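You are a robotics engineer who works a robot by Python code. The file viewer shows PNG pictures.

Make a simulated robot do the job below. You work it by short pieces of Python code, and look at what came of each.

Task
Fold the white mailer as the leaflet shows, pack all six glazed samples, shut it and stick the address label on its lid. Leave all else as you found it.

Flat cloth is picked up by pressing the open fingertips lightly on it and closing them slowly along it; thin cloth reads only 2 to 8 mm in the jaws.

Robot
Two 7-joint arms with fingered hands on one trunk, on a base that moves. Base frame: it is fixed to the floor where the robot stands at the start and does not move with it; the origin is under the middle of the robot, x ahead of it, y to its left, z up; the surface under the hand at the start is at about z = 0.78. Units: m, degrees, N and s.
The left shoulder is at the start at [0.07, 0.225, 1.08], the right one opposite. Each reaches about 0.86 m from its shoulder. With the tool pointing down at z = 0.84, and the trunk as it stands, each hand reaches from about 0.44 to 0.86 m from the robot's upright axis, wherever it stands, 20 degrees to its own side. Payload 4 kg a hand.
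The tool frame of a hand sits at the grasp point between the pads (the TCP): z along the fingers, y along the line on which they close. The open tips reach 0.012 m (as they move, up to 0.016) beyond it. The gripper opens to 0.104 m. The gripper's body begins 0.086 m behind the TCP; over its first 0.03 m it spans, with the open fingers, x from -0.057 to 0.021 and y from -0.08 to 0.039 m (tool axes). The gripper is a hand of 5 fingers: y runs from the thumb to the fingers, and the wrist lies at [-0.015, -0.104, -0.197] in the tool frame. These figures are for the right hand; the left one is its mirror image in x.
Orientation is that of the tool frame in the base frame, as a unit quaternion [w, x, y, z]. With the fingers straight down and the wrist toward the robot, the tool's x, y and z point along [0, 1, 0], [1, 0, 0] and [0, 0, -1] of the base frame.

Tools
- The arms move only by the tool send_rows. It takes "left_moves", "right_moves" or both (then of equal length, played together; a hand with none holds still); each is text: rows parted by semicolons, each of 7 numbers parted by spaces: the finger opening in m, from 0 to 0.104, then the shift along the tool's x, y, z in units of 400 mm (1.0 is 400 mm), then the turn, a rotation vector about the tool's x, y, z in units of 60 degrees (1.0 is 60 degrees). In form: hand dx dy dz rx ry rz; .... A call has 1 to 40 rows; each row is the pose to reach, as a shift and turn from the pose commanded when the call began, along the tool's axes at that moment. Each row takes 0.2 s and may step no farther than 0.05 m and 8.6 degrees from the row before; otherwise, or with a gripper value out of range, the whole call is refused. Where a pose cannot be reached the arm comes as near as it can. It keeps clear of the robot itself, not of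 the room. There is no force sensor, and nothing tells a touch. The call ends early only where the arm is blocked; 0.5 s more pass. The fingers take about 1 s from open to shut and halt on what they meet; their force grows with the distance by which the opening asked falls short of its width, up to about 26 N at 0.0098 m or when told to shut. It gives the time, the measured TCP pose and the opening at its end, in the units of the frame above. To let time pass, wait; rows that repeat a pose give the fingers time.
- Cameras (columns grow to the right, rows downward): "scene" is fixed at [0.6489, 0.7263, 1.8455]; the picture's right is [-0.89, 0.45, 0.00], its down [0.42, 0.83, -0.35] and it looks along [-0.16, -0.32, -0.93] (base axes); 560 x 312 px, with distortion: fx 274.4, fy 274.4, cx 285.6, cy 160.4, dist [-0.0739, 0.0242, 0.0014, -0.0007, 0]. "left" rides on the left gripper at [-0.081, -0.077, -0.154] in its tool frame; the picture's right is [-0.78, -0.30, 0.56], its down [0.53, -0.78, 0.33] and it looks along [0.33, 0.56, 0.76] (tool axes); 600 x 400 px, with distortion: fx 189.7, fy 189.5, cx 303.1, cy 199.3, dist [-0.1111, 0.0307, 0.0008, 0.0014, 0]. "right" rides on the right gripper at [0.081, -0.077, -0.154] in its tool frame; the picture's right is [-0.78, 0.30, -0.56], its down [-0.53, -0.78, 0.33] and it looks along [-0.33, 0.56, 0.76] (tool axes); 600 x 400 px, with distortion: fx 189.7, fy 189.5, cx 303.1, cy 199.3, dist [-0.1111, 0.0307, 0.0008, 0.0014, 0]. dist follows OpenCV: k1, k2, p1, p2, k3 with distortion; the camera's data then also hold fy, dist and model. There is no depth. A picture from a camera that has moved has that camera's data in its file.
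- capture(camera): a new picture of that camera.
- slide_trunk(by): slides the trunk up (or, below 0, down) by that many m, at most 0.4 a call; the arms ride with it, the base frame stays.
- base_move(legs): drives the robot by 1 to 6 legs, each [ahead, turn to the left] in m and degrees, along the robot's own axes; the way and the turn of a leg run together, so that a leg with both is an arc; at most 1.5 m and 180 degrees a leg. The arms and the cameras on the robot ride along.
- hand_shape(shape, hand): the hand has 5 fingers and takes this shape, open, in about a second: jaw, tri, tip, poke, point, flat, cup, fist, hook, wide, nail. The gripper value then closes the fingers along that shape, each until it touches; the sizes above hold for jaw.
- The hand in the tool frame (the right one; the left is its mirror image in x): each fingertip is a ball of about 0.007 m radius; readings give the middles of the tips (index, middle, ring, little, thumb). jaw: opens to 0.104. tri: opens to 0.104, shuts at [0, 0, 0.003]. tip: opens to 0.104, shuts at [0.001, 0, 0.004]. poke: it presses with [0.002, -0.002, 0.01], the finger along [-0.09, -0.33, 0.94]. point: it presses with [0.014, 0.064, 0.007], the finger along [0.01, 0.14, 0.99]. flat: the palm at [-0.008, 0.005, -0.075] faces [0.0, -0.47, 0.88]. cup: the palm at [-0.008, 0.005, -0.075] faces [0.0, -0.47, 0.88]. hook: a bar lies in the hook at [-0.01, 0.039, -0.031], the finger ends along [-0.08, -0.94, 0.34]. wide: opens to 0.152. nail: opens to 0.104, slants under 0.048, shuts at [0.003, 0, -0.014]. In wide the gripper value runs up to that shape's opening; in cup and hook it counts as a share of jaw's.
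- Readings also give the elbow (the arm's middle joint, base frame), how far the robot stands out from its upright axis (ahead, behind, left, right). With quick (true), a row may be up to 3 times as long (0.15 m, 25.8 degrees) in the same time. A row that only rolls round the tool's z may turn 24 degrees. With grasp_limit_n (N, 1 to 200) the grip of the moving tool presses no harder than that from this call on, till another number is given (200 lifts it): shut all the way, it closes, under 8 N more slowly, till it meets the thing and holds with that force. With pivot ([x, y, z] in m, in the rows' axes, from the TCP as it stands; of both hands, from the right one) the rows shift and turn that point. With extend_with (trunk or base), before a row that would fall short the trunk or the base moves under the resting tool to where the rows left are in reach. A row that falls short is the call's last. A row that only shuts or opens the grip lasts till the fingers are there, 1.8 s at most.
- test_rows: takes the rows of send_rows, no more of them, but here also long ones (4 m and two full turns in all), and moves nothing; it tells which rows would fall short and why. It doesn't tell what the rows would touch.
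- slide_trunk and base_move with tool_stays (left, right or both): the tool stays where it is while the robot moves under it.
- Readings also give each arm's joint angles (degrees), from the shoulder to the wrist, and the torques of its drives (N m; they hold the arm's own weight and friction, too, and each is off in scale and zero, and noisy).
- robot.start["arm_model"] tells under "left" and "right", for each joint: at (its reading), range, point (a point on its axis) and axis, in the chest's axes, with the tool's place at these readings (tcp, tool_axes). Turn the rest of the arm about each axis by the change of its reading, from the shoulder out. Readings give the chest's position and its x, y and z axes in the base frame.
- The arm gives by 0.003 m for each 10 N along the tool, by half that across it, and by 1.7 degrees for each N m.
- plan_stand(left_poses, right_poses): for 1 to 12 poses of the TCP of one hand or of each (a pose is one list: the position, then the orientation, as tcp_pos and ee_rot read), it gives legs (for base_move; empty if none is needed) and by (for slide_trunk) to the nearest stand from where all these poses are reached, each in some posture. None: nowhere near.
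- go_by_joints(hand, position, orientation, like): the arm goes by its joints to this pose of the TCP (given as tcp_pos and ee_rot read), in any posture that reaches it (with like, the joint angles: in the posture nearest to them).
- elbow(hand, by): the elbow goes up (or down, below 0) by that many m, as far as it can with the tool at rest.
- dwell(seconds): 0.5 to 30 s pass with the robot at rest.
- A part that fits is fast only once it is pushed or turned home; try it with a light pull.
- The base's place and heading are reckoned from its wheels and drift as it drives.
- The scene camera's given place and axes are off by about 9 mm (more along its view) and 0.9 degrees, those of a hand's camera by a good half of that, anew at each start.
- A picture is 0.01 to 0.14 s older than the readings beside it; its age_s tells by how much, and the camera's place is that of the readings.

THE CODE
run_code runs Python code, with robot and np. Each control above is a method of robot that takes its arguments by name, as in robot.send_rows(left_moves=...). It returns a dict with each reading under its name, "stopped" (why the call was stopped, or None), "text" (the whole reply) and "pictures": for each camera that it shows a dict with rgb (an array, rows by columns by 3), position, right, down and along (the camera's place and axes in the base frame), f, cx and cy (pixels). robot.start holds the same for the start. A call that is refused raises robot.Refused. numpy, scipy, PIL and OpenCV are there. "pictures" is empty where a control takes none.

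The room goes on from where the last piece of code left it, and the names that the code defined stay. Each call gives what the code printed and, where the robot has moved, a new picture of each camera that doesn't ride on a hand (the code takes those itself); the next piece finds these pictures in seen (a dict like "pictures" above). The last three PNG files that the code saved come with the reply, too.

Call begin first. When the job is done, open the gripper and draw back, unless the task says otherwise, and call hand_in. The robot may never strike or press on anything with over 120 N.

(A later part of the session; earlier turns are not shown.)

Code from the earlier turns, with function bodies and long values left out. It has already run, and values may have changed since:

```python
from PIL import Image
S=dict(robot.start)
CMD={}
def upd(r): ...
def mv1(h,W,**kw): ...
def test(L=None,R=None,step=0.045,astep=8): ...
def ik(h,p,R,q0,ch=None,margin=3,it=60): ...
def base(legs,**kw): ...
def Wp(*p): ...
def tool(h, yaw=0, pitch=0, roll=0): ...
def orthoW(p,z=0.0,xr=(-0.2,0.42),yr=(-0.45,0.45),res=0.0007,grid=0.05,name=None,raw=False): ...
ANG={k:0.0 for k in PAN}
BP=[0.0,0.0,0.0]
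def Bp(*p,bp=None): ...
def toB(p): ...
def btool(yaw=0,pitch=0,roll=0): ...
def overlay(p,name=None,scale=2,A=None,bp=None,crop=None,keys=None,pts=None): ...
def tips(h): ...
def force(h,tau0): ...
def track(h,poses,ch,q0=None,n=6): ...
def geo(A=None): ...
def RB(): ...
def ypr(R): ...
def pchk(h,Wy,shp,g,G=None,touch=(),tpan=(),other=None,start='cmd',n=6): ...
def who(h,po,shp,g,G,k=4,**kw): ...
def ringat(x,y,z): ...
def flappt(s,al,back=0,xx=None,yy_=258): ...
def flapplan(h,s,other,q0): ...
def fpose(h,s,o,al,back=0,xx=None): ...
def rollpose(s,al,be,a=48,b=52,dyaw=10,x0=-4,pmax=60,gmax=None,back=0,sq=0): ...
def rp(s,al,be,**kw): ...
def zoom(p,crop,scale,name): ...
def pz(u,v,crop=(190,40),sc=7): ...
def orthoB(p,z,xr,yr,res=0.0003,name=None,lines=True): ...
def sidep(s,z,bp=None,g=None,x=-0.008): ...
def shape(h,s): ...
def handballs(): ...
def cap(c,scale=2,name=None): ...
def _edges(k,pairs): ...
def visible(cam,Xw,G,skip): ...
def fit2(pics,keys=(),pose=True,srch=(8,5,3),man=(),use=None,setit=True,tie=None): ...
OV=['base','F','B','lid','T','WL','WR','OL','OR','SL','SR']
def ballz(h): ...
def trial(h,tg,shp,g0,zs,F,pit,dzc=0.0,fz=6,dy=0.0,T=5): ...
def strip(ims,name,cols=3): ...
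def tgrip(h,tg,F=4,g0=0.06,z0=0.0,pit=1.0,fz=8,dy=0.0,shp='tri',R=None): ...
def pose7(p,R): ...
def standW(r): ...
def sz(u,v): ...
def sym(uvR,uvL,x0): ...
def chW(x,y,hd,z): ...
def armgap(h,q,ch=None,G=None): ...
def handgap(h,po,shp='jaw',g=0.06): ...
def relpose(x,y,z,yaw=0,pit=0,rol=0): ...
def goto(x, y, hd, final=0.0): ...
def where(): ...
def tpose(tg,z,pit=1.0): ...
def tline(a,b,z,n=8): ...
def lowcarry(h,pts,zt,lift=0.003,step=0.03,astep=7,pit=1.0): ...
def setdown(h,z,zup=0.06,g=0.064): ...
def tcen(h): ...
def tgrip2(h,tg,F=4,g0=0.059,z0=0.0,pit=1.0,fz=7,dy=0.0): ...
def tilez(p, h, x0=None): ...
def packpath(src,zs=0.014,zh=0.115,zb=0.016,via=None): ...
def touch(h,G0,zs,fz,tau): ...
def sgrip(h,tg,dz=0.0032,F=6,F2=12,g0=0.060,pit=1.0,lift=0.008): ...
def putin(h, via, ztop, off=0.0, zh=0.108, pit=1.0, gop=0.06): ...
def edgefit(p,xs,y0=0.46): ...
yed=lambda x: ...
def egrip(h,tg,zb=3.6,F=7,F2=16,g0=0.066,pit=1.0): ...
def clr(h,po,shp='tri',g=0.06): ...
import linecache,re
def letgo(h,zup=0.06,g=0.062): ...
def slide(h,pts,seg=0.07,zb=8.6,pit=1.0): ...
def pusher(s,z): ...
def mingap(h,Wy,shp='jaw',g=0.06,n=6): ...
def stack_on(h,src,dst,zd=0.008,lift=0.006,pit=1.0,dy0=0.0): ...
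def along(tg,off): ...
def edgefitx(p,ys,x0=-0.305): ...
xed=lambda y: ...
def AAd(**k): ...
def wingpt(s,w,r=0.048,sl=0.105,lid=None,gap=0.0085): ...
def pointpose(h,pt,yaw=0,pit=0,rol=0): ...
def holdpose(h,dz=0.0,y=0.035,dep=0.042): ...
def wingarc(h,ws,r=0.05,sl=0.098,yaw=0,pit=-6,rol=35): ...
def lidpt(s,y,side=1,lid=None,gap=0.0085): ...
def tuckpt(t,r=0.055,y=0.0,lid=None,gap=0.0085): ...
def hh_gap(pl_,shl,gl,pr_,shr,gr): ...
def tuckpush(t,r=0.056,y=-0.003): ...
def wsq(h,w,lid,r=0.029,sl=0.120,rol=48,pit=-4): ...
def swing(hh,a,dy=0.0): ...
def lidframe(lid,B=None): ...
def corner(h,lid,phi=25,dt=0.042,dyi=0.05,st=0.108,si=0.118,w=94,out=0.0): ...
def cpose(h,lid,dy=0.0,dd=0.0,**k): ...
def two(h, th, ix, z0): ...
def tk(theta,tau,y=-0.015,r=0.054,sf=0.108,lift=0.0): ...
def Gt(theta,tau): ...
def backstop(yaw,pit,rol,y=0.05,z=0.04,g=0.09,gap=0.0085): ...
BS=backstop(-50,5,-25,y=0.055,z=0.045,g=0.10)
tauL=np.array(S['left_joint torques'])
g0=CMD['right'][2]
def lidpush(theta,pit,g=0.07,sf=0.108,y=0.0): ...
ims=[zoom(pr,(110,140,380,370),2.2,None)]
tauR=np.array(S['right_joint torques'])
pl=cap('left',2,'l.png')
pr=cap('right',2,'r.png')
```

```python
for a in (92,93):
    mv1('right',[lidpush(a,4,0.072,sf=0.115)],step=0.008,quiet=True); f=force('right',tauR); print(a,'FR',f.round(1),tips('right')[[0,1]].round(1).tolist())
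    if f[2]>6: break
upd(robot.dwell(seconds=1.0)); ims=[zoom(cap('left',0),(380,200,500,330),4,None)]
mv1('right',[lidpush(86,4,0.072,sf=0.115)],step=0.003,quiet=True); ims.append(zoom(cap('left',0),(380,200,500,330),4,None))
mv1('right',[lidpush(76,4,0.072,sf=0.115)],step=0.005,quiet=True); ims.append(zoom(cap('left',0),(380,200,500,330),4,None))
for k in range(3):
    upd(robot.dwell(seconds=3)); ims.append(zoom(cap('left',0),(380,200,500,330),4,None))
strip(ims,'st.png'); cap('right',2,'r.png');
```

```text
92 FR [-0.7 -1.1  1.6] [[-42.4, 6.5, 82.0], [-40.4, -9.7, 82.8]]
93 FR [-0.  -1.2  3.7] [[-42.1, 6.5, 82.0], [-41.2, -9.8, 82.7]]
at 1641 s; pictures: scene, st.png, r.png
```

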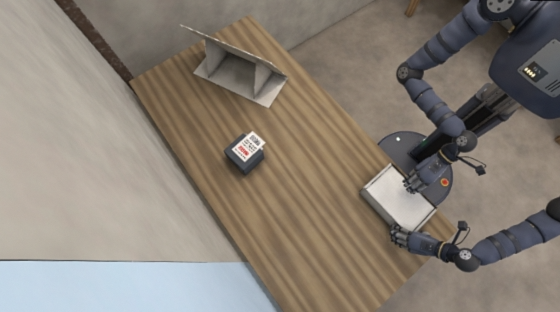

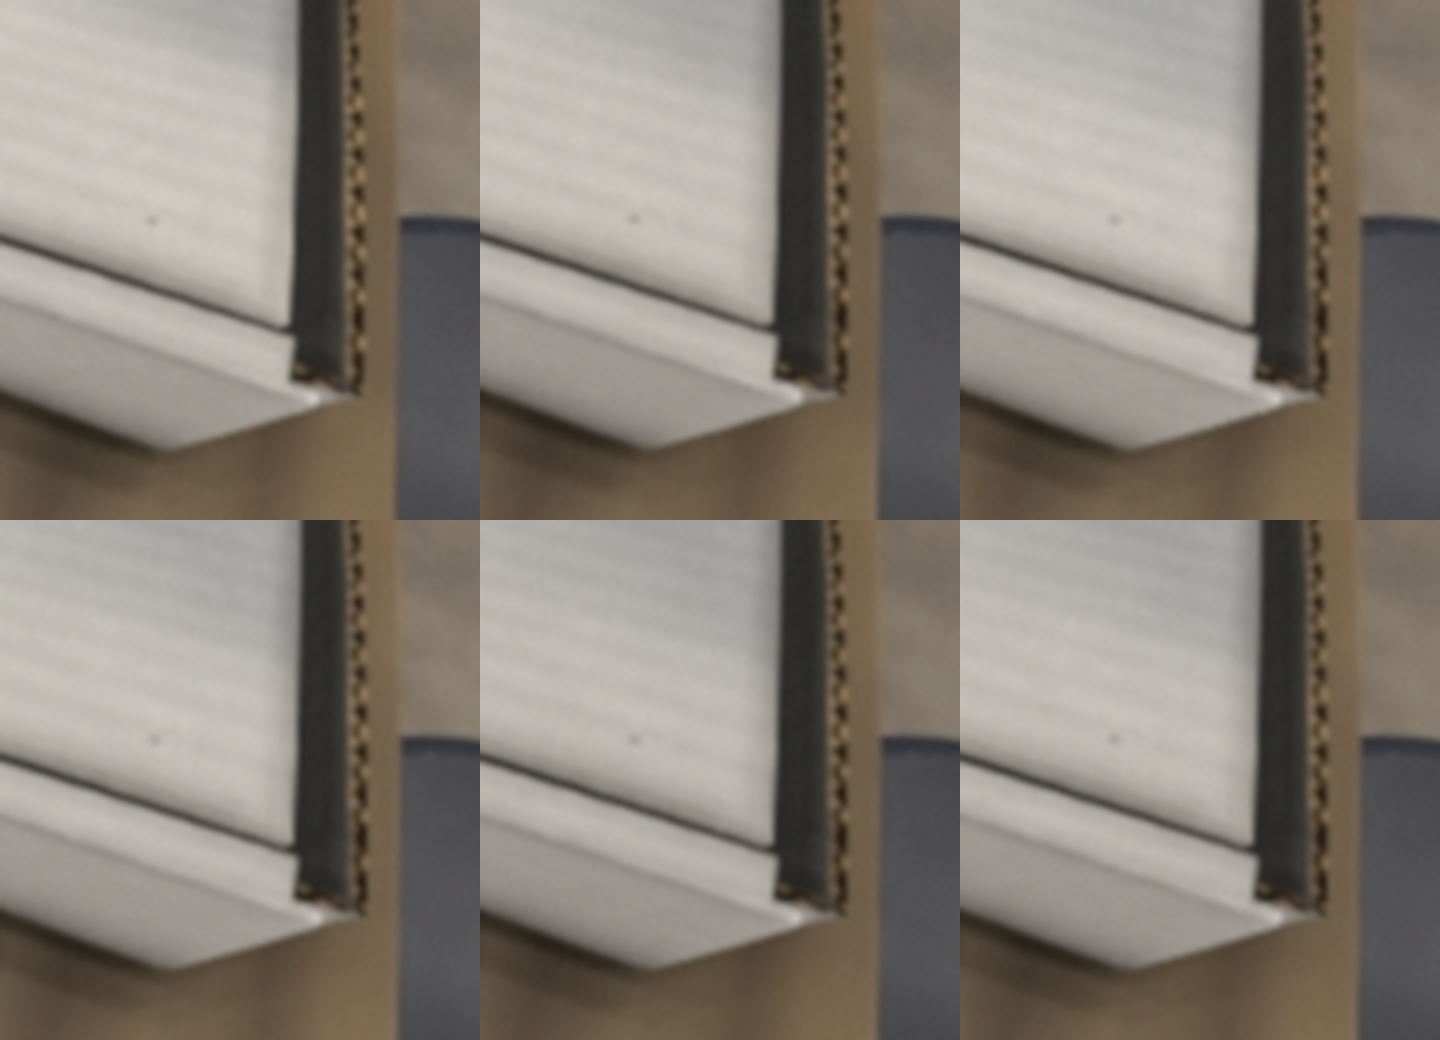

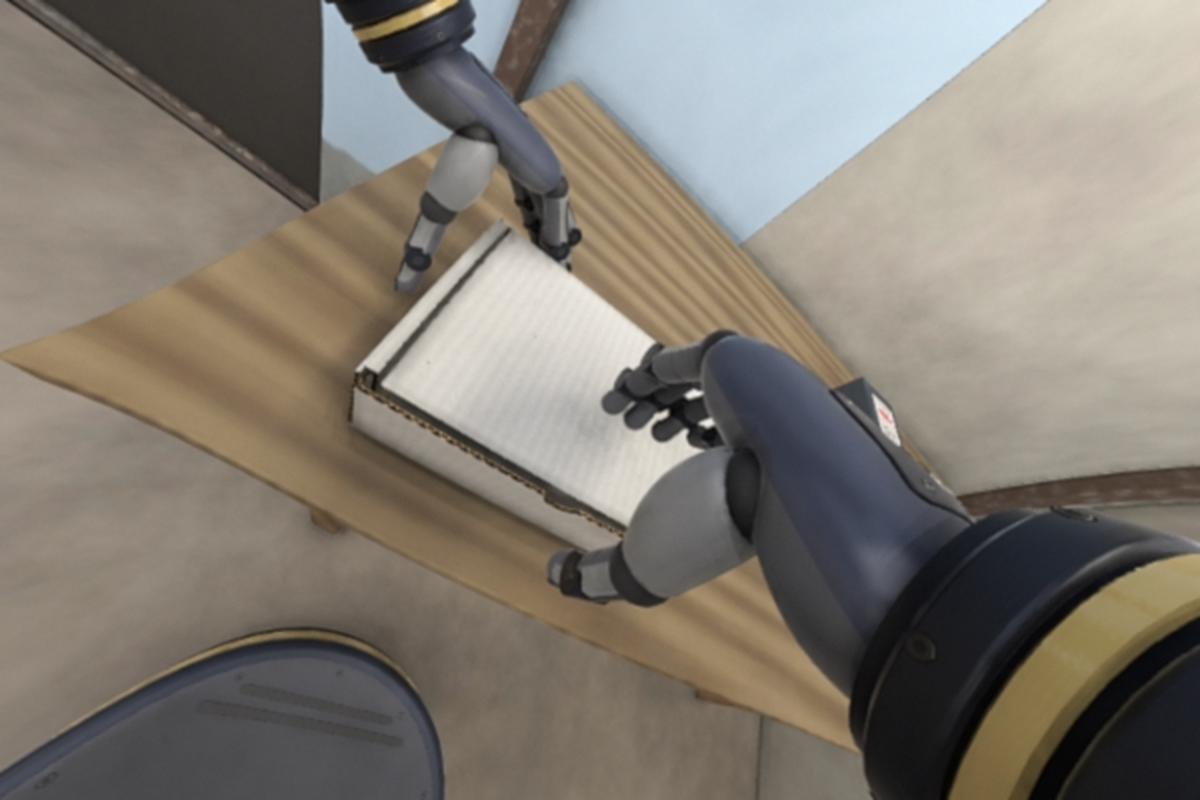

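```python
ANG.update(lid=89.5,T=84,F=83)
pl=cap('left',0); pr=cap('right',0); fit2([pl,pr],keys=('F',),srch=(5,3),use=None); print(ANG['F'])
def thumbat(x,z=0.056,y=0.015,pit=30,g=0.072): R=btool(0,pit); return (Bp(x,y,z)-R@np.array([0,-g/2-0.008,0.003]),R,g)
WR_=[thumbat(-0.115,0.10),thumbat(-0.10)]; pchk('right',WR_+[thumbat(-0.085)],'jaw',0.072,touch=('ttip','t2'),tpan=('F',)); print(who('right',thumbat(-0.085)[:2],'jaw',0.072,geo(AAd(F=90)),k=5))
r=test(R=WR_+[thumbat(-0.083)])
```

```text
fit2 [-150.3  223.9   -1.2] {'F': 81.7} n 95 med px 0.64
81.6763282459477
gaps ['mtip 36', 'ttip 14', 'ttip -1']
{'ttip': -1, 't2': 2, 't1': 14, 'itip': 16, 'mtip': 16}
7 rows: every row is in reach
right fingertips at the last pose, as now bent (base frame): [[0.159, 0.765, 0.879], [0.162, 0.748, 0.879], [0.164, 0.731, 0.882], [0.161, 0.716, 0.894], [0.086, 0.743, 0.836]]
at 1641 s; pictures: scene
```

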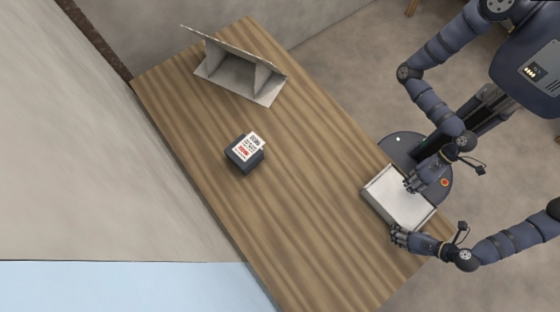

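```python
assert 'every row' in r['text']
mv1('right',WR_,step=0.015,quiet=True); tauR=np.array(S['right_joint torques']); tauL=np.array(S['left_joint torques'])
ims=[zoom(cap('left',0),(380,200,500,330),4,None)]
for x_ in (-0.091,-0.087,-0.084,-0.081):
    mv1('right',[thumbat(x_)],step=0.004,quiet=True); f=force('right',tauR); print(x_,f.round(1),force('left',tauL).round(1),tips('right')[4].round(1)); ims.append(zoom(cap('left',0),(380,200,500,330),4,None))
    if abs(f[0])>12: break
mv1('right',[thumbat(-0.10)],step=0.003,quiet=True); upd(robot.dwell(seconds=2)); ims.append(zoom(cap('left',0),(380,200,500,330),4,None))
strip(ims,'st.png');
```

```text
-0.091 [-2.4  0.6  0.7] [-0.2  0.3  0.4] [-94.   15.1  54.7]
-0.087 [-2.6  0.6 -0.3] [-0.   0.1 -0.1] [-90.   13.6  54.9]
-0.084 [-5.8  0.5  1.3] [0.3 0.8 1. ] [-87.   14.7  55.5]
-0.081 [-6.   0.2 -0.7] [ 1.3  0.1 -0.2] [-86.1  16.   56.3]
at 1650 s; pictures: scene, st.png
```

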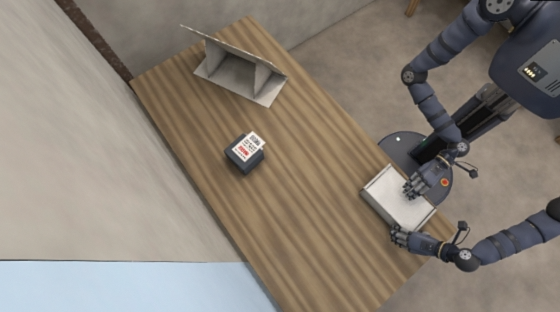

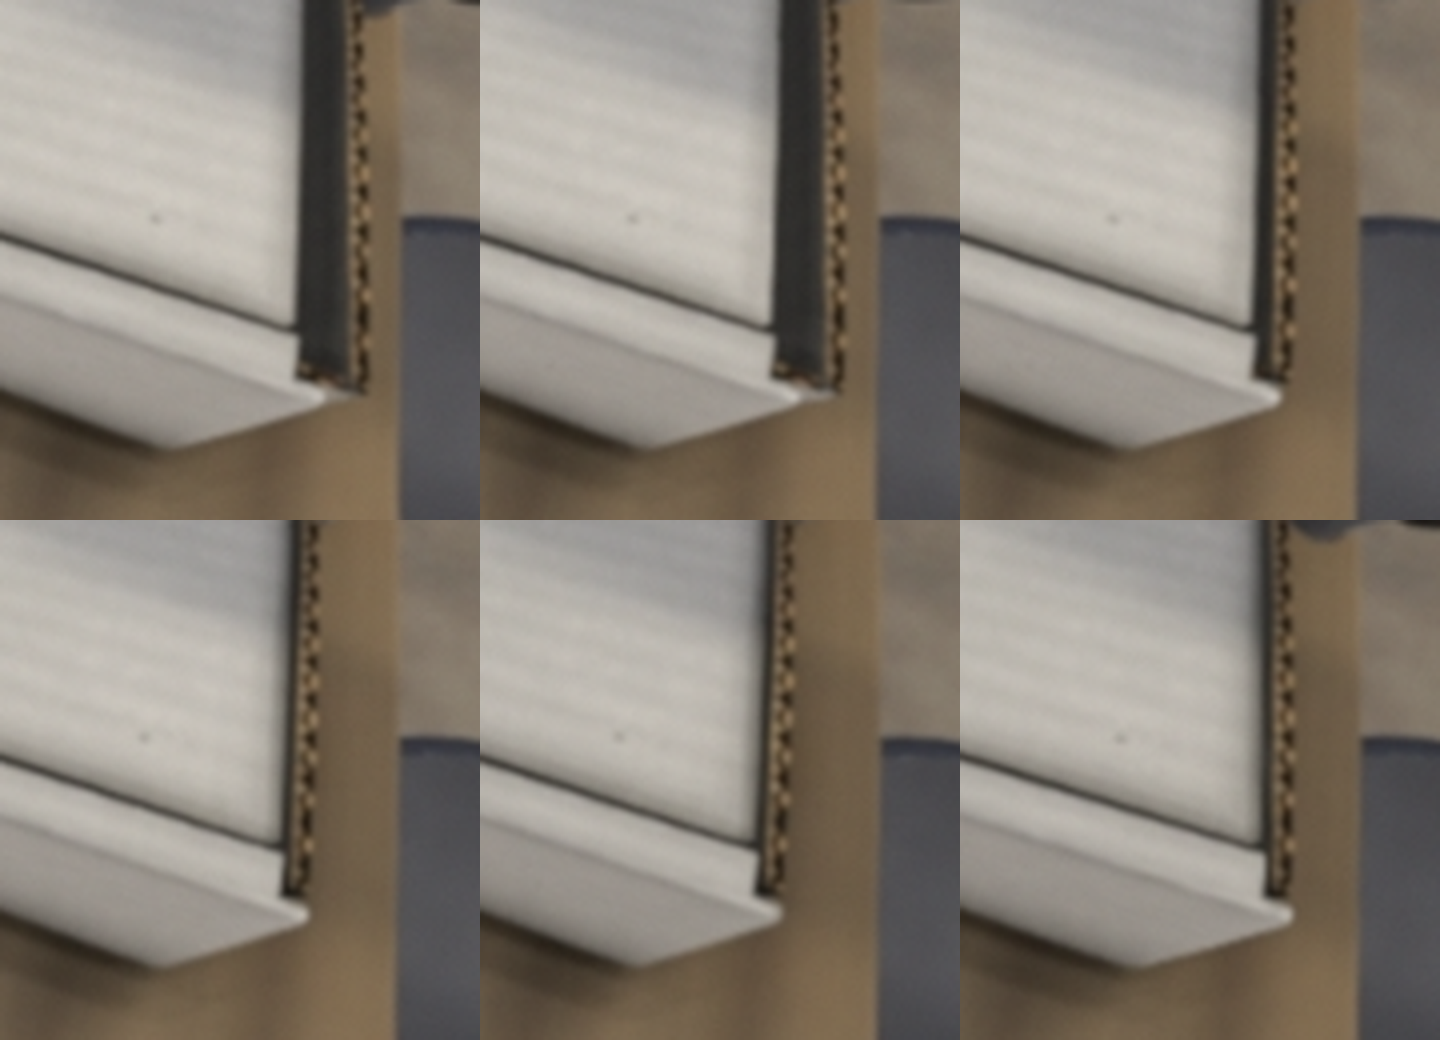

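```python
ANG.update(F=90,T=90,lid=89)
mv1('right',[thumbat(-0.125,0.11),(Bp(-0.08,-0.12,0.19),btool(10,10),0.04)],quiet=True)
LP=np.array([0.094,-0.320,0.073])
out=[]
for sx,sy in ((-0.62,-0.05),(-0.66,-0.05),(-0.66,0.02),(-0.62,0.02),(-0.70,-0.05)):
  for cz in (0.40,0.46):
    ch=chW(sx,sy,0,cz); o=[]
    for bx,by in ((-0.153,-0.03),(-0.10,-0.03)):
        sq=[(Wp(*(LP+[-0.06,0,0])),tool(None,5,60)),(Wp(*LP),tool(None,5,60)),(Wp(-0.03,-0.31,0.11),tool(None,5,60)),(Wp(-0.1,-0.18,0.17),tool(None,0,60)),(Wp(bx-0.035,by-0.019,0.15),tool(None,0,62)),(Wp(bx-0.045,by-0.019,0.095),tool(None,0,66))]
        q,e=ik('right',*sq[0],[10,20,-10,80,0,20,0],ch); b=track('right',sq,ch,q0=q); g=[armgap('right',q,ch) for q in b[1]]
        o.append((b[0][0],round(b[0][1]),min(x['leaf'] for x in g),min(x['low'] for x in g),b[1][1].round().tolist(),b[1][-1].round().tolist()))
    print(sx,sy,cz,o)
```

```text
-0.62 -0.05 0.4 [(6, 3, 78, 30, [17.0, 17.0, -9.0, 74.0, 9.0, 8.0, 10.0], [-27.0, -7.0, -35.0, 109.0, 43.0, 33.0, -67.0]), (6, 3, 78, 28, [17.0, 17.0, -9.0, 74.0, 9.0, 8.0, 10.0], [-15.0, -3.0, -37.0, 104.0, 62.0, 36.0, -78.0])]
-0.62 -0.05 0.46 [(6, 3, 78, 30, [19.0, 15.0, -11.0, 60.0, 8.0, 19.0, 10.0], [-29.0, -13.0, -26.0, 97.0, 18.0, 36.0, -42.0]), (6, 3, 78, 30, [19.0, 15.0, -11.0, 60.0, 8.0, 19.0, 10.0], [-19.0, -11.0, -27.0, 93.0, 32.0, 34.0, -51.0])]
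-0.66 -0.05 0.4 [(6, 3, 78, 30, [26.0, 16.0, -12.0, 63.0, 9.0, 11.0, 11.0], [-18.0, -3.0, -37.0, 106.0, 59.0, 35.0, -77.0]), (6, 5, 78, 24, [26.0, 16.0, -12.0, 63.0, 9.0, 11.0, 11.0], [-9.0, -5.0, -35.0, 100.0, -115.0, -34.0, 101.0])]
-0.66 -0.05 0.46 [(6, 3, 79, 30, [29.0, 14.0, -14.0, 47.0, 8.0, 24.0, 11.0], [-21.0, -11.0, -27.0, 94.0, 29.0, 35.0, -49.0]), (6, 3, 79, 30, [29.0, 14.0, -14.0, 47.0, 8.0, 24.0, 11.0], [-11.0, -9.0, -28.0, 88.0, 41.0, 35.0, -56.0])]
-0.66 0.02 0.4 [(4, 3, 82, 20, [28.0, 25.0, -17.0, 57.0, 11.0, 17.0, 19.0], [-28.0, -20.0, -17.0, 125.0, -63.0, -2.0, 37.0]), (6, 3, 82, 20, [28.0, 25.0, -17.0, 57.0, 11.0, 17.0, 19.0], [-20.0, -20.0, -10.0, 107.0, -9.0, 14.0, -13.0])]
-0.66 0.02 0.46 [(6, 3, 82, 30, [32.0, 21.0, -19.0, 39.0, 8.0, 30.0, 20.0], [-27.0, -17.0, -10.0, 101.0, -7.0, 27.0, -14.0]), (6, 3, 82, 30, [32.0, 21.0, -19.0, 39.0, 8.0, 30.0, 20.0], [-17.0, -15.0, -10.0, 95.0, 2.0, 24.0, -20.0])]
-0.62 0.02 0.4 [(6, 3, 81, 26, [19.0, 27.0, -13.0, 69.0, 12.0, 13.0, 18.0], [-36.0, -15.0, -17.0, 116.0, 2.0, 21.0, -24.0]), (6, 3, 81, 26, [19.0, 27.0, -13.0, 69.0, 12.0, 13.0, 18.0], [-17.0, 6.0, -32.0, 111.0, -113.0, -33.0, 104.0])]
-0.62 0.02 0.46 [(6, 4, 82, 30, [22.0, 24.0, -15.0, 55.0, 10.0, 24.0, 18.0], [-34.0, -17.0, -12.0, 104.0, -8.0, 31.0, -13.0]), (6, 3, 82, 30, [22.0, 24.0, -15.0, 55.0, 10.0, 24.0, 18.0], [-25.0, -17.0, -10.0, 99.0, -5.0, 26.0, -15.0])]
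-0.7 -0.05 0.4 [(6, 5, 80, 24, [35.0, 15.0, -16.0, 48.0, 8.0, 17.0, 13.0], [-11.0, -4.0, -36.0, 101.0, -116.0, -35.0, 101.0]), (6, 4, 80, 23, [35.0, 15.0, -16.0, 48.0, 8.0, 17.0, 13.0], [-3.0, -6.0, -32.0, 94.0, -114.0, -32.0, 102.0])]
-0.7 -0.05 0.46 [(6, 3, 82, 30, [42.0, 11.0, -17.0, 24.0, 6.0, 33.0, 14.0], [-13.0, -10.0, -28.0, 90.0, 38.0, 34.0, -54.0]), (6, 3, 82, 30, [42.0, 11.0, -17.0, 24.0, 6.0, 33.0, 14.0], [-4.0, -9.0, -28.0, 82.0, 46.0, 35.0, -58.0])]
at 1652 s; pictures: scene
```

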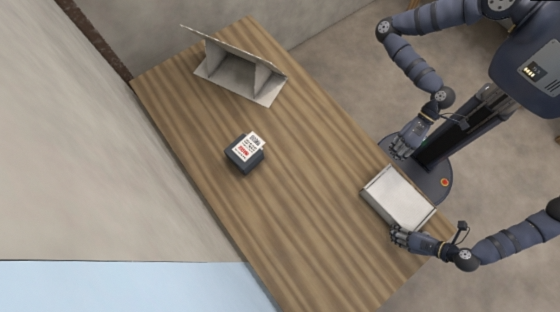

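```python
WL_=[(BS[0]+RB()@[0.014,0.004,0.0],BS[1]),(BS[0]+RB()@[0.014,0.07,0.03],BS[1]),(Bp(0.0,0.20,0.17),btool(-30,3,-10),0.06),(Wp(-0.22,0.44,0.17),tool(None,-5,2))]
pchk('left',WL_,'jaw',0.10); r=test(L=WL_); assert 'every row' in r['text']
mv1('left',WL_[:1],step=0.008,quiet=True); mv1('left',WL_[1:],quiet=True)
mv1('right',[(Wp(-0.22,0.02,0.17),tool(None,5,5))],quiet=True)
legs=goto(-0.655,-0.03,0); print(legs); base(legs); where()
```

```text
gaps ['itip 1', 'itip 8', 'itip 10', 'itip 96']
11 rows: every row is in reach
left fingertips at the last pose, as now bent (base frame): [[0.11, 0.942, 0.949], [0.108, 0.959, 0.948], [0.105, 0.975, 0.951], [0.102, 0.99, 0.97], [-0.005, 0.932, 0.946]]
[[0.0, -90.41], [0.255, 0.0], [0.0, 91.06]]
stopped None base [-0.2634, 0.3837, 16.6] chest [-0.2594, 0.3798, 1.3502]
left p [0.0861 0.7095 0.9498] err mm [0. 0. 0.] deg 0.0 gap 0.0609 q [9.0, 53.1, -41.6, 127.2, 13.0, -67.1, 54.5] elb [-0.2852, 0.8762, 1.1447]
right p [0.2086 0.3097 0.9516] err mm [0. 0. 0.] deg 0.0 gap 0.0411 q [28.3, 58.9, -66.5, 127.7, 8.2, -64.7, 70.7] elb [0.0412, -0.0473, 1.1917]
stand W [-0.656 -0.029] 3.3 chest z 0.57 L [-0.241  0.208  0.17 ] R [-0.213 -0.209  0.172]
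at 1666 s; pictures: scene
```

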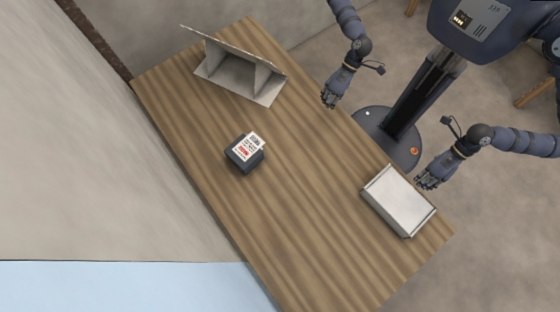

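```python
import os,glob
print(os.getcwd(),[(f,Image.open(f).size) for f in sorted(glob.glob('*.png'),key=os.path.getmtime)])
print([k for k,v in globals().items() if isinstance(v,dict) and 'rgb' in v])
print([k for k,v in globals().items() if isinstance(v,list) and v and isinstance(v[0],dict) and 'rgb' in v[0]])
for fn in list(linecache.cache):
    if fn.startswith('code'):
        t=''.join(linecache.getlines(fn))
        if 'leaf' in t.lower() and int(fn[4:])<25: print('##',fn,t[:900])
```

```text
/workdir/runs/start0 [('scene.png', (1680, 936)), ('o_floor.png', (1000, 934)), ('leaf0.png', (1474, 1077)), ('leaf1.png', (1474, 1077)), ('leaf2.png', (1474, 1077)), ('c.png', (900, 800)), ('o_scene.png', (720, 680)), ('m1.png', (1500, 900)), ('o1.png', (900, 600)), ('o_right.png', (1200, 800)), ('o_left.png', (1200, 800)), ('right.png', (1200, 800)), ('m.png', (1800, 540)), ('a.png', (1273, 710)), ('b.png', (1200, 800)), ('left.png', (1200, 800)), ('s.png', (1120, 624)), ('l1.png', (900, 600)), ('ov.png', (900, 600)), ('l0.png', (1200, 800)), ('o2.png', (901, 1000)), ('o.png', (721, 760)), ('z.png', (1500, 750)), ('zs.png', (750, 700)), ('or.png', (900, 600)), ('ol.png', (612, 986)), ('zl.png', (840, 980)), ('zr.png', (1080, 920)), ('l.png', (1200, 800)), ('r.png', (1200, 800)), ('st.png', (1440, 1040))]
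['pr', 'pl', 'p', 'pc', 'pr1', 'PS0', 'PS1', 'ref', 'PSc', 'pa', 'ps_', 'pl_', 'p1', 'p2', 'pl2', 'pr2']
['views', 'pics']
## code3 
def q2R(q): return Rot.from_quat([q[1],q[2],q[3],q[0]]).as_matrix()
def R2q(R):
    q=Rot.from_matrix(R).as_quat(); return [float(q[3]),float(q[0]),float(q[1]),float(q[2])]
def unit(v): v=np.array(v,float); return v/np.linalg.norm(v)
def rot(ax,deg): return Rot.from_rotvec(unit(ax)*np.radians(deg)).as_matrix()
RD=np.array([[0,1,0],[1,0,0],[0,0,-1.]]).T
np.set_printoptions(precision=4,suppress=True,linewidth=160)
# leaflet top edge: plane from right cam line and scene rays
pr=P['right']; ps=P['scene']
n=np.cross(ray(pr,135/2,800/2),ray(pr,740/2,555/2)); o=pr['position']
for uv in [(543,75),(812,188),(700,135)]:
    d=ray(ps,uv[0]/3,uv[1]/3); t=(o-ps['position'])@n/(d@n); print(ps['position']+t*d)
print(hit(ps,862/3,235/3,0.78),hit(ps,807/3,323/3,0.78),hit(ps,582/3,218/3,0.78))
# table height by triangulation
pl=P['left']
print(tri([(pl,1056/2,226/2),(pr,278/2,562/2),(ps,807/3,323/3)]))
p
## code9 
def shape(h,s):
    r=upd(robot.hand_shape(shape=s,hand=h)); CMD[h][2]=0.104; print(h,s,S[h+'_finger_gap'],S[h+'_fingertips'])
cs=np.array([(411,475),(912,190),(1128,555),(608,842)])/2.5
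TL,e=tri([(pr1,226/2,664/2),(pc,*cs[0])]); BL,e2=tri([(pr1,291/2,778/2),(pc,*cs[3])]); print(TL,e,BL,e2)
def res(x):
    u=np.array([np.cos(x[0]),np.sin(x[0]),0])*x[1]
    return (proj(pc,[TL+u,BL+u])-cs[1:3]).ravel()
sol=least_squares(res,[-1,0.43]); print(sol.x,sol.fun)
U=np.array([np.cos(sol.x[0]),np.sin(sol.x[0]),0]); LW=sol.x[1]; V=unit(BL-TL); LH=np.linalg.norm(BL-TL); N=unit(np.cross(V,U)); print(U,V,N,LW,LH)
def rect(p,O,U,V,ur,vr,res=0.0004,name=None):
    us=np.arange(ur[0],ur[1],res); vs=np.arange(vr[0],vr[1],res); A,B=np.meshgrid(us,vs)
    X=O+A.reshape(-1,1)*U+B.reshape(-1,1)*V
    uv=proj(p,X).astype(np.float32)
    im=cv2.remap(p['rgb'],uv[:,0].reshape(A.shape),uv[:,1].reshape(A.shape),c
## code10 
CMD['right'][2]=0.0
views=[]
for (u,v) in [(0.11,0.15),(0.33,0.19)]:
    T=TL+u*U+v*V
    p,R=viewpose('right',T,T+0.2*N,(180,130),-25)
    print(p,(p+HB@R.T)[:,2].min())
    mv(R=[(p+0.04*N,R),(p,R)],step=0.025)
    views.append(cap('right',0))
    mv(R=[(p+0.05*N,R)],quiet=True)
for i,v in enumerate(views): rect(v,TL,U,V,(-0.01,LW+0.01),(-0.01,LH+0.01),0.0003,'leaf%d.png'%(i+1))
at 1666 s; pictures: none, as the robot has not moved
```

View /workdir/runs/start0/leaf2.png

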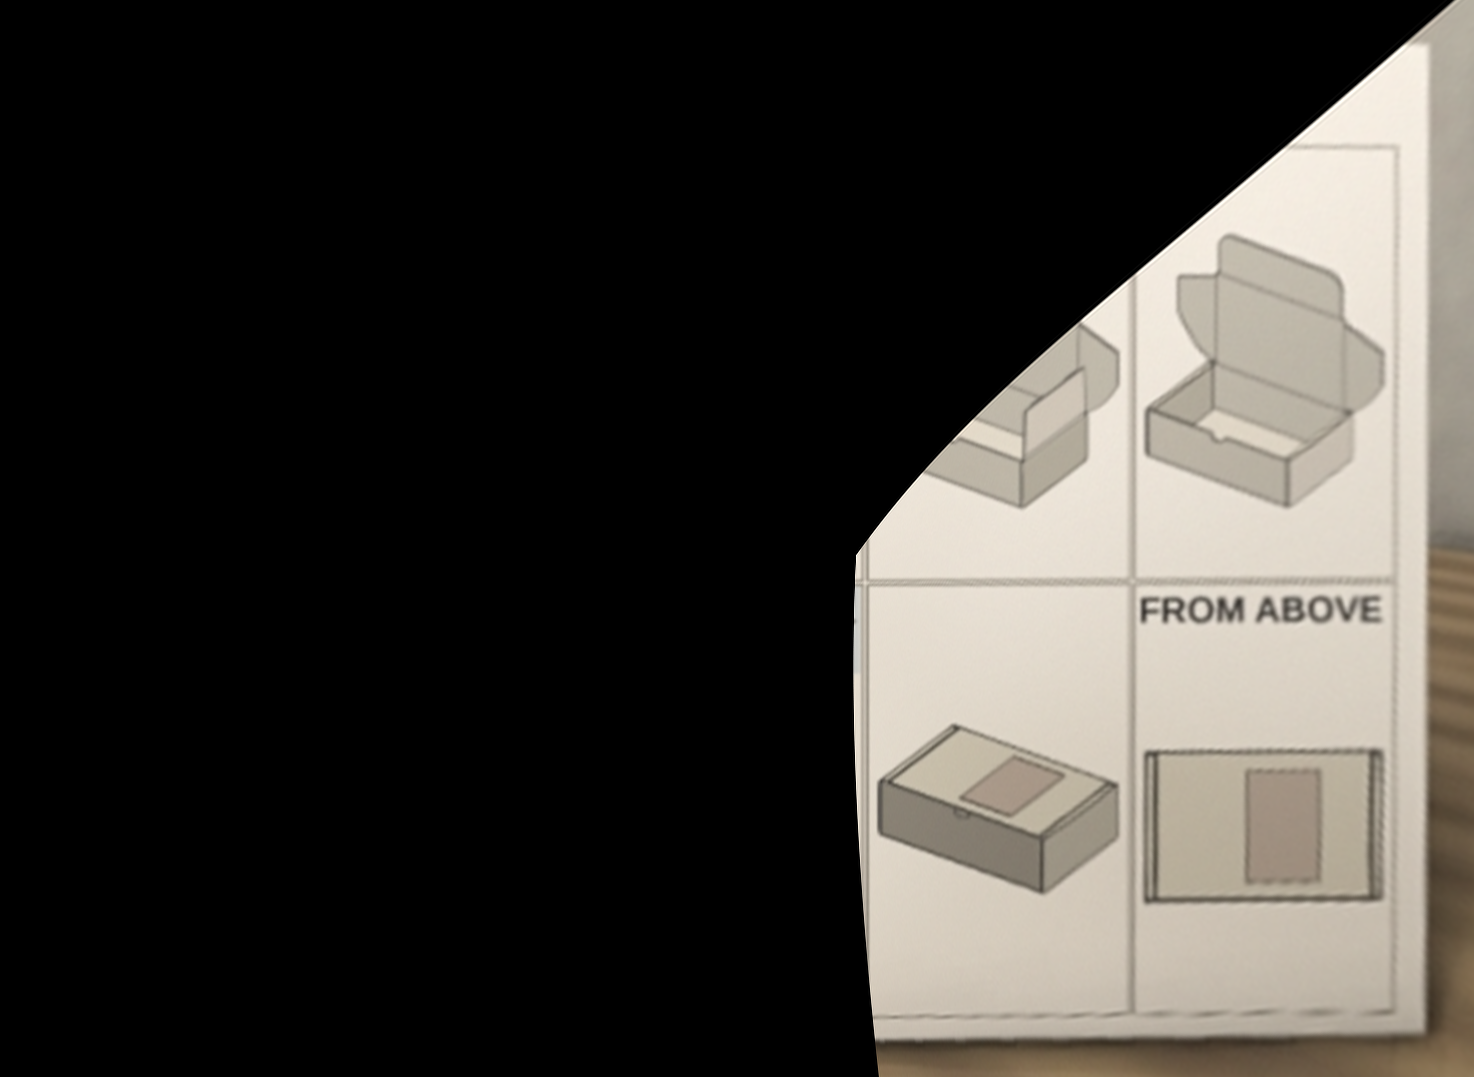

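```python
import inspect
print(BP, ANG)
print(where())
```

```text
[np.float64(-0.15034960675486805), np.float64(0.2239466563578191), np.float64(-1.2251656036400105)] {'base': 0, 'F': 90, 'B': 92.2, 'lid': 89, 'T': 90, 'FL': 90.5, 'BL': 90.5, 'WL': np.float64(90.48886979203436), 'OL': np.float64(88.80030176750127), 'SL': 90, 'IL': 90.5, 'FR': 90.5, 'BR': 90.5, 'WR': np.float64(89.02939050729636), 'OR': np.float64(88.33835979644438), 'SR': 90, 'IR': 90.5, 'z': 0, 'roll': 0}
stand W [-0.656 -0.029] 3.3 chest z 0.57 L [-0.241  0.208  0.17 ] R [-0.213 -0.209  0.172]
None
at 1666 s; pictures: none, as the robot has not moved
```

View /workdir/runs/start0/leaf1.png

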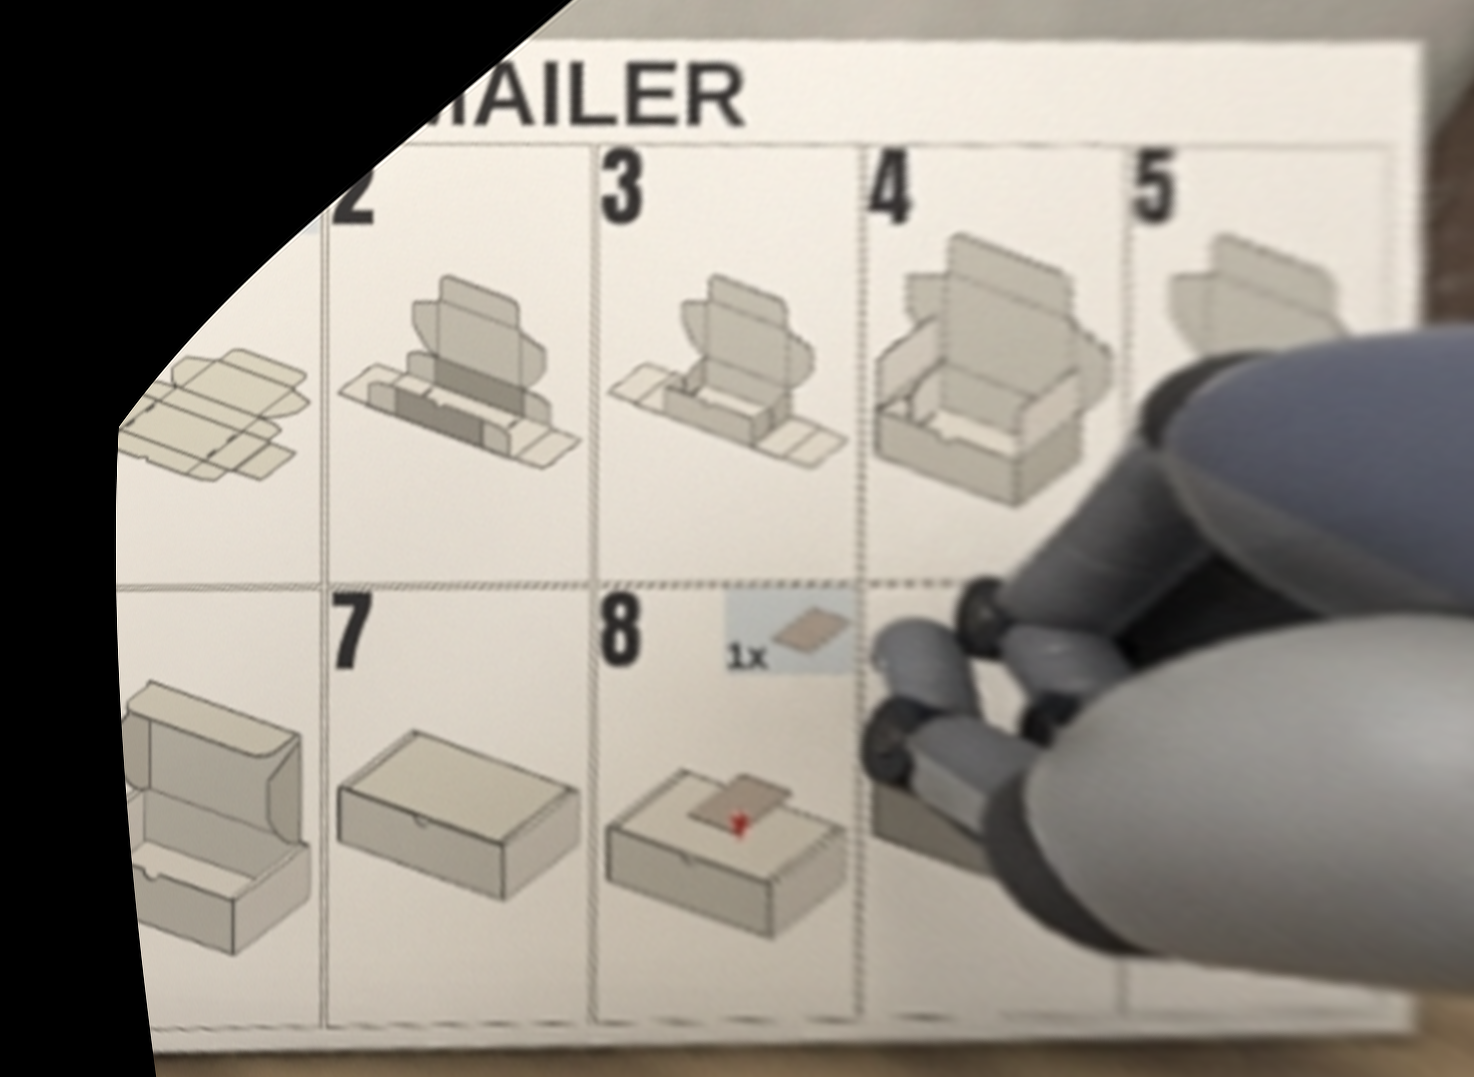

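```python
ps=cap('scene',2,'s.png'); pl=cap('left',2,'l.png'); pr=cap('right',2,'r.png')
print(OV)
```

```text
['base', 'F', 'B', 'lid', 'T', 'WL', 'WR', 'OL', 'OR', 'SL', 'SR']
at 1666 s; pictures: s.png, l.png, r.png
```

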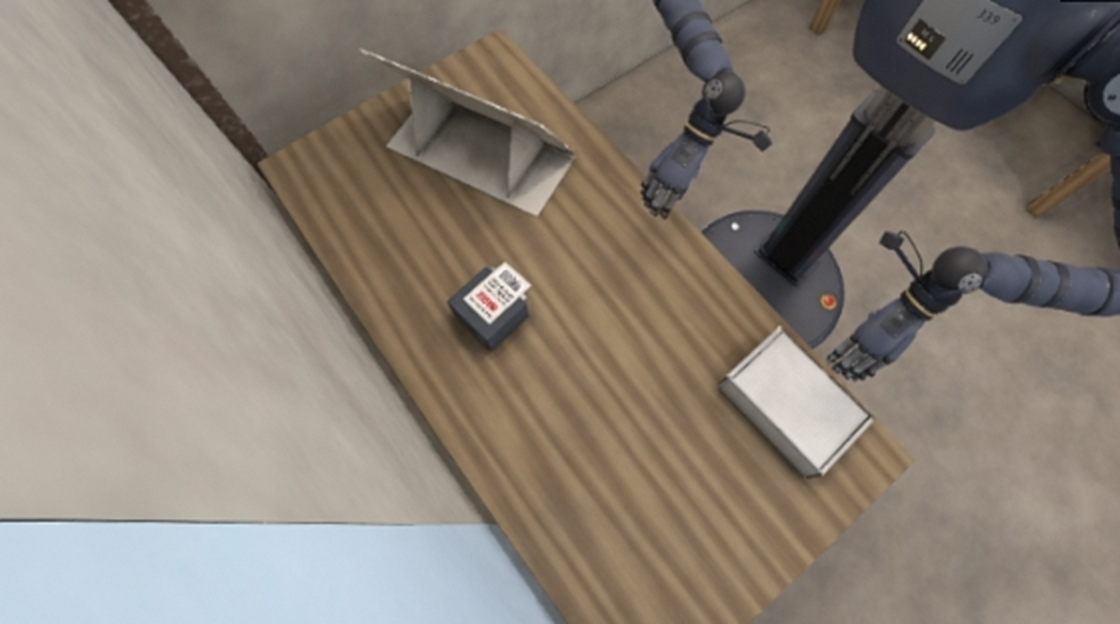

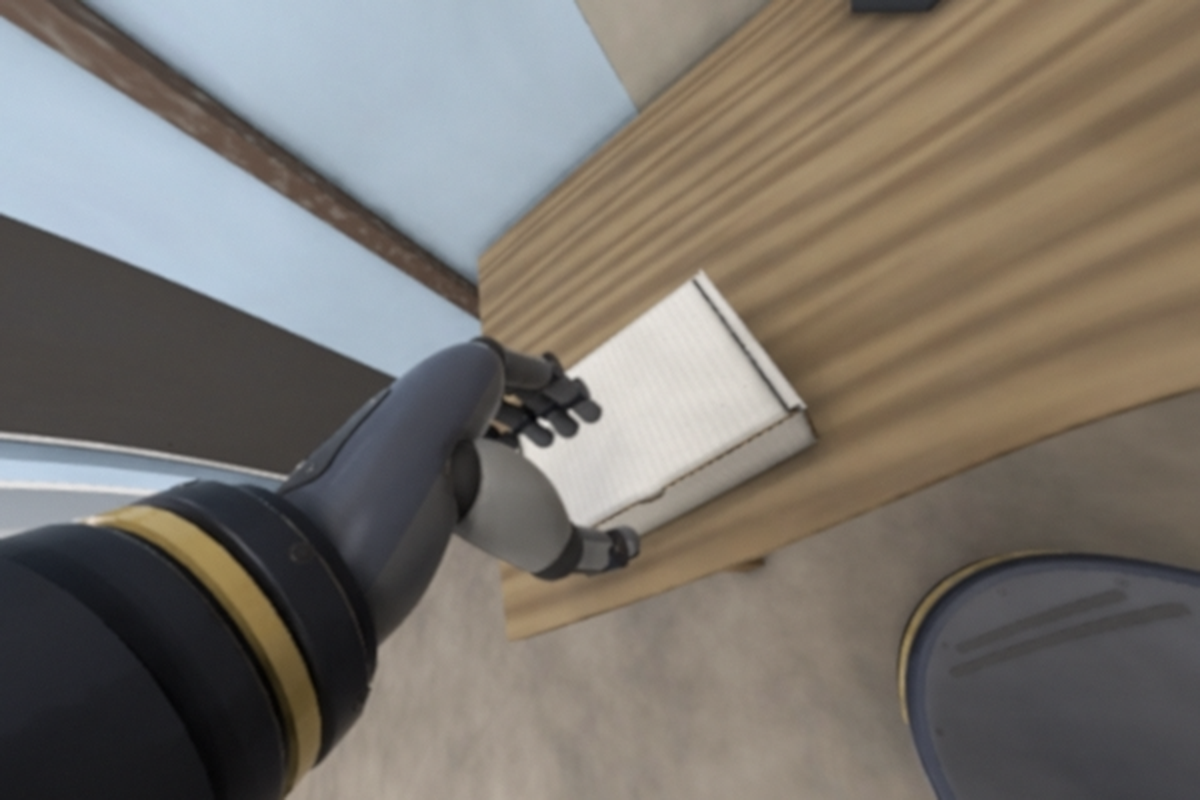

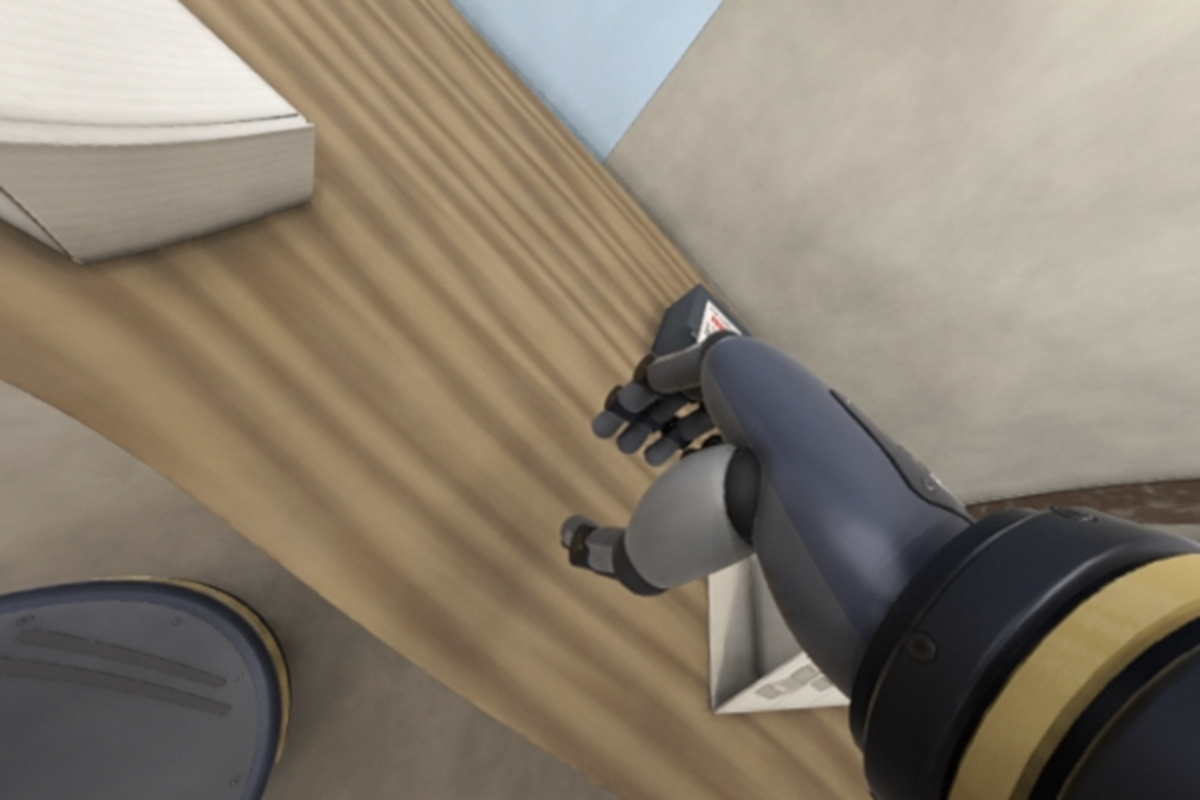

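```python
fit2([pl,pr],(),srch=(8,5,3),use=['F','lid','OL','OR','SL','SR','B'])
a=overlay(pl,None,3,crop=(230,110,440,300),keys=OV); b=overlay(pr,None,3,crop=(0,0,210,190),keys=OV)
strip([a,b],'a.png')
orthoW(ps,0.072,xr=(-0.3,0.3),yr=(-0.45,0.4),res=0.0007,name='b.png')
```

```text
fit2 [-150.9  222.5   -1.3] {} n 93 med px 0.38
at 1666 s; pictures: a.png, b.png
```

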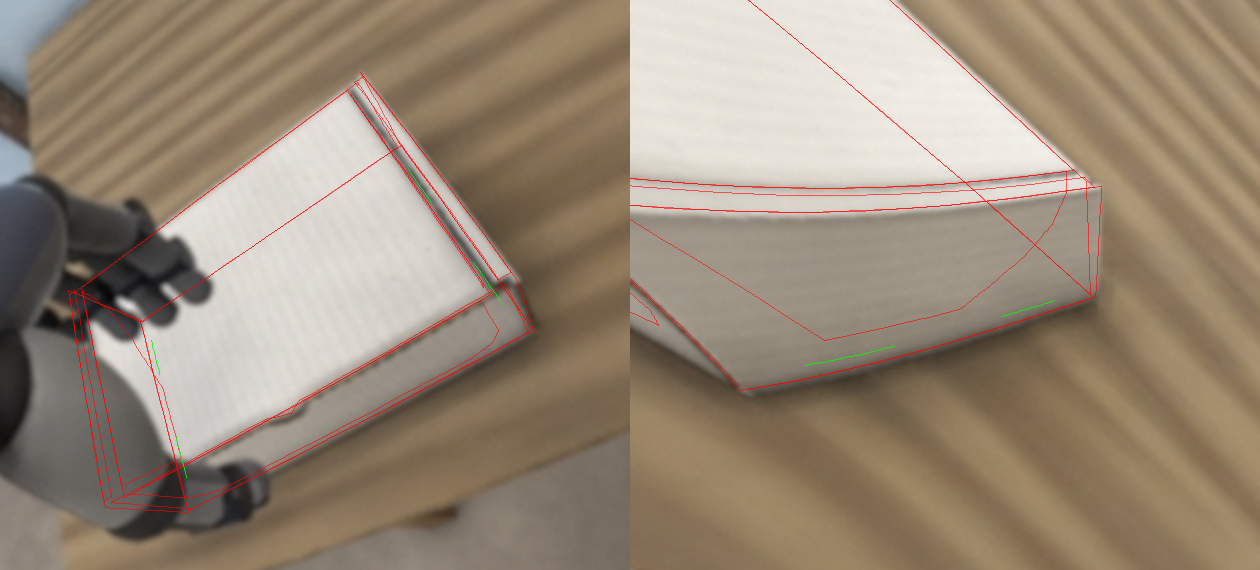

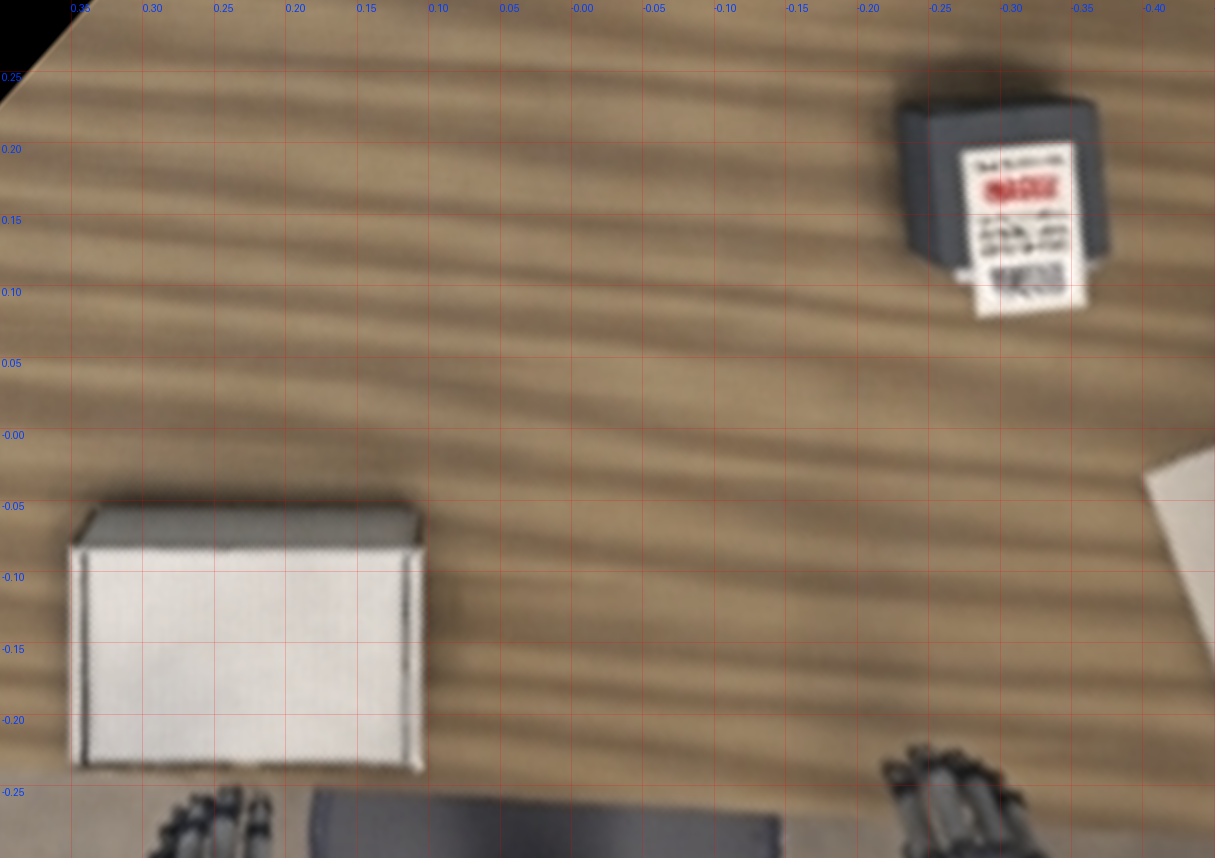

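```python
print(np.round(S['left_fingertips'],3))
def pushpose(bp,gap=0.0,z=0.038,rl=-18,yw=2.9,xo=0.0):
    Rm=tool(None,bp[2]+yw,0,rl)
    mid=np.array([-0.003,0,0.0025])   # middle between index and thumb balls, tool frame
    return (Bp([xo,0.121+0.007+gap,z],bp=bp)-Rm@mid,Rm,0.104)
po=pushpose(BP)
print(toB(po[0]+np.array([[-0.006,0.059,0.003],[0.011,0.059,0.004],[0,-0.06,0.002]])@po[1].T)*1000)
who('left',po[:2],'jaw',0.104,geo())
```

```text
[[-0.006  0.037  0.004]
 [ 0.011  0.037  0.004]
 [ 0.027  0.038  0.001]
 [ 0.043  0.039 -0.013]
 [ 0.001 -0.037  0.003]]
[[ 59.0766 127.9812  38.4515]
 [ 58.2743 143.8198  32.2472]
 [-60.0753 127.9682  37.5485]]
at 1666 s; pictures: none, as the robot has not moved
```

```python
bp0=list(BP)
def slidepath(bp,L1=0.15,turn=19.3,L2=0.115,ds=0.015):
    out=[]; x,y,a=bp
    n1=int(round(L1/ds)); n2=int(round(L2/ds))
    for i in range(n1):
        am=np.radians(a+turn/n1/2); x+=L1/n1*np.sin(am); y-=L1/n1*np.cos(am); a+=turn/n1; out.append([x,y,a])
    for i in range(n2):
        am=np.radians(a); x+=L2/n2*np.sin(am); y-=L2/n2*np.cos(am); out.append([x,y,a])
    return out
SP=slidepath(bp0); print(np.round(SP[-1],3))
A1=pushpose(bp0,0.02,0.15); A2=pushpose(bp0,0.012,0.038)
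Wy=[A1,A2]
pchk('left',Wy,'jaw',0.104)
print(who('left',pushpose(bp0)[:2],'jaw',0.104,geo(),k=8))
r=test(L=Wy+[pushpose(b) for b in SP[::3]+[SP[-1]]])
```

```text
[-0.094 -0.035 18.013]
gaps ['mtip 63', 'itip 10']
{'itip': -2, 'ttip': -1, 'i2': 0, 't2': 0, 't1': 3, 'i1': 5, 'mtip': 15, 'm2': 17}
18 rows: every row is in reach
left fingertips at the last pose, as now bent (base frame): [[0.251, 0.635, 0.817], [0.242, 0.648, 0.811], [0.233, 0.662, 0.809], [0.224, 0.68, 0.818], [0.186, 0.598, 0.816]]
at 1666 s; pictures: scene
```

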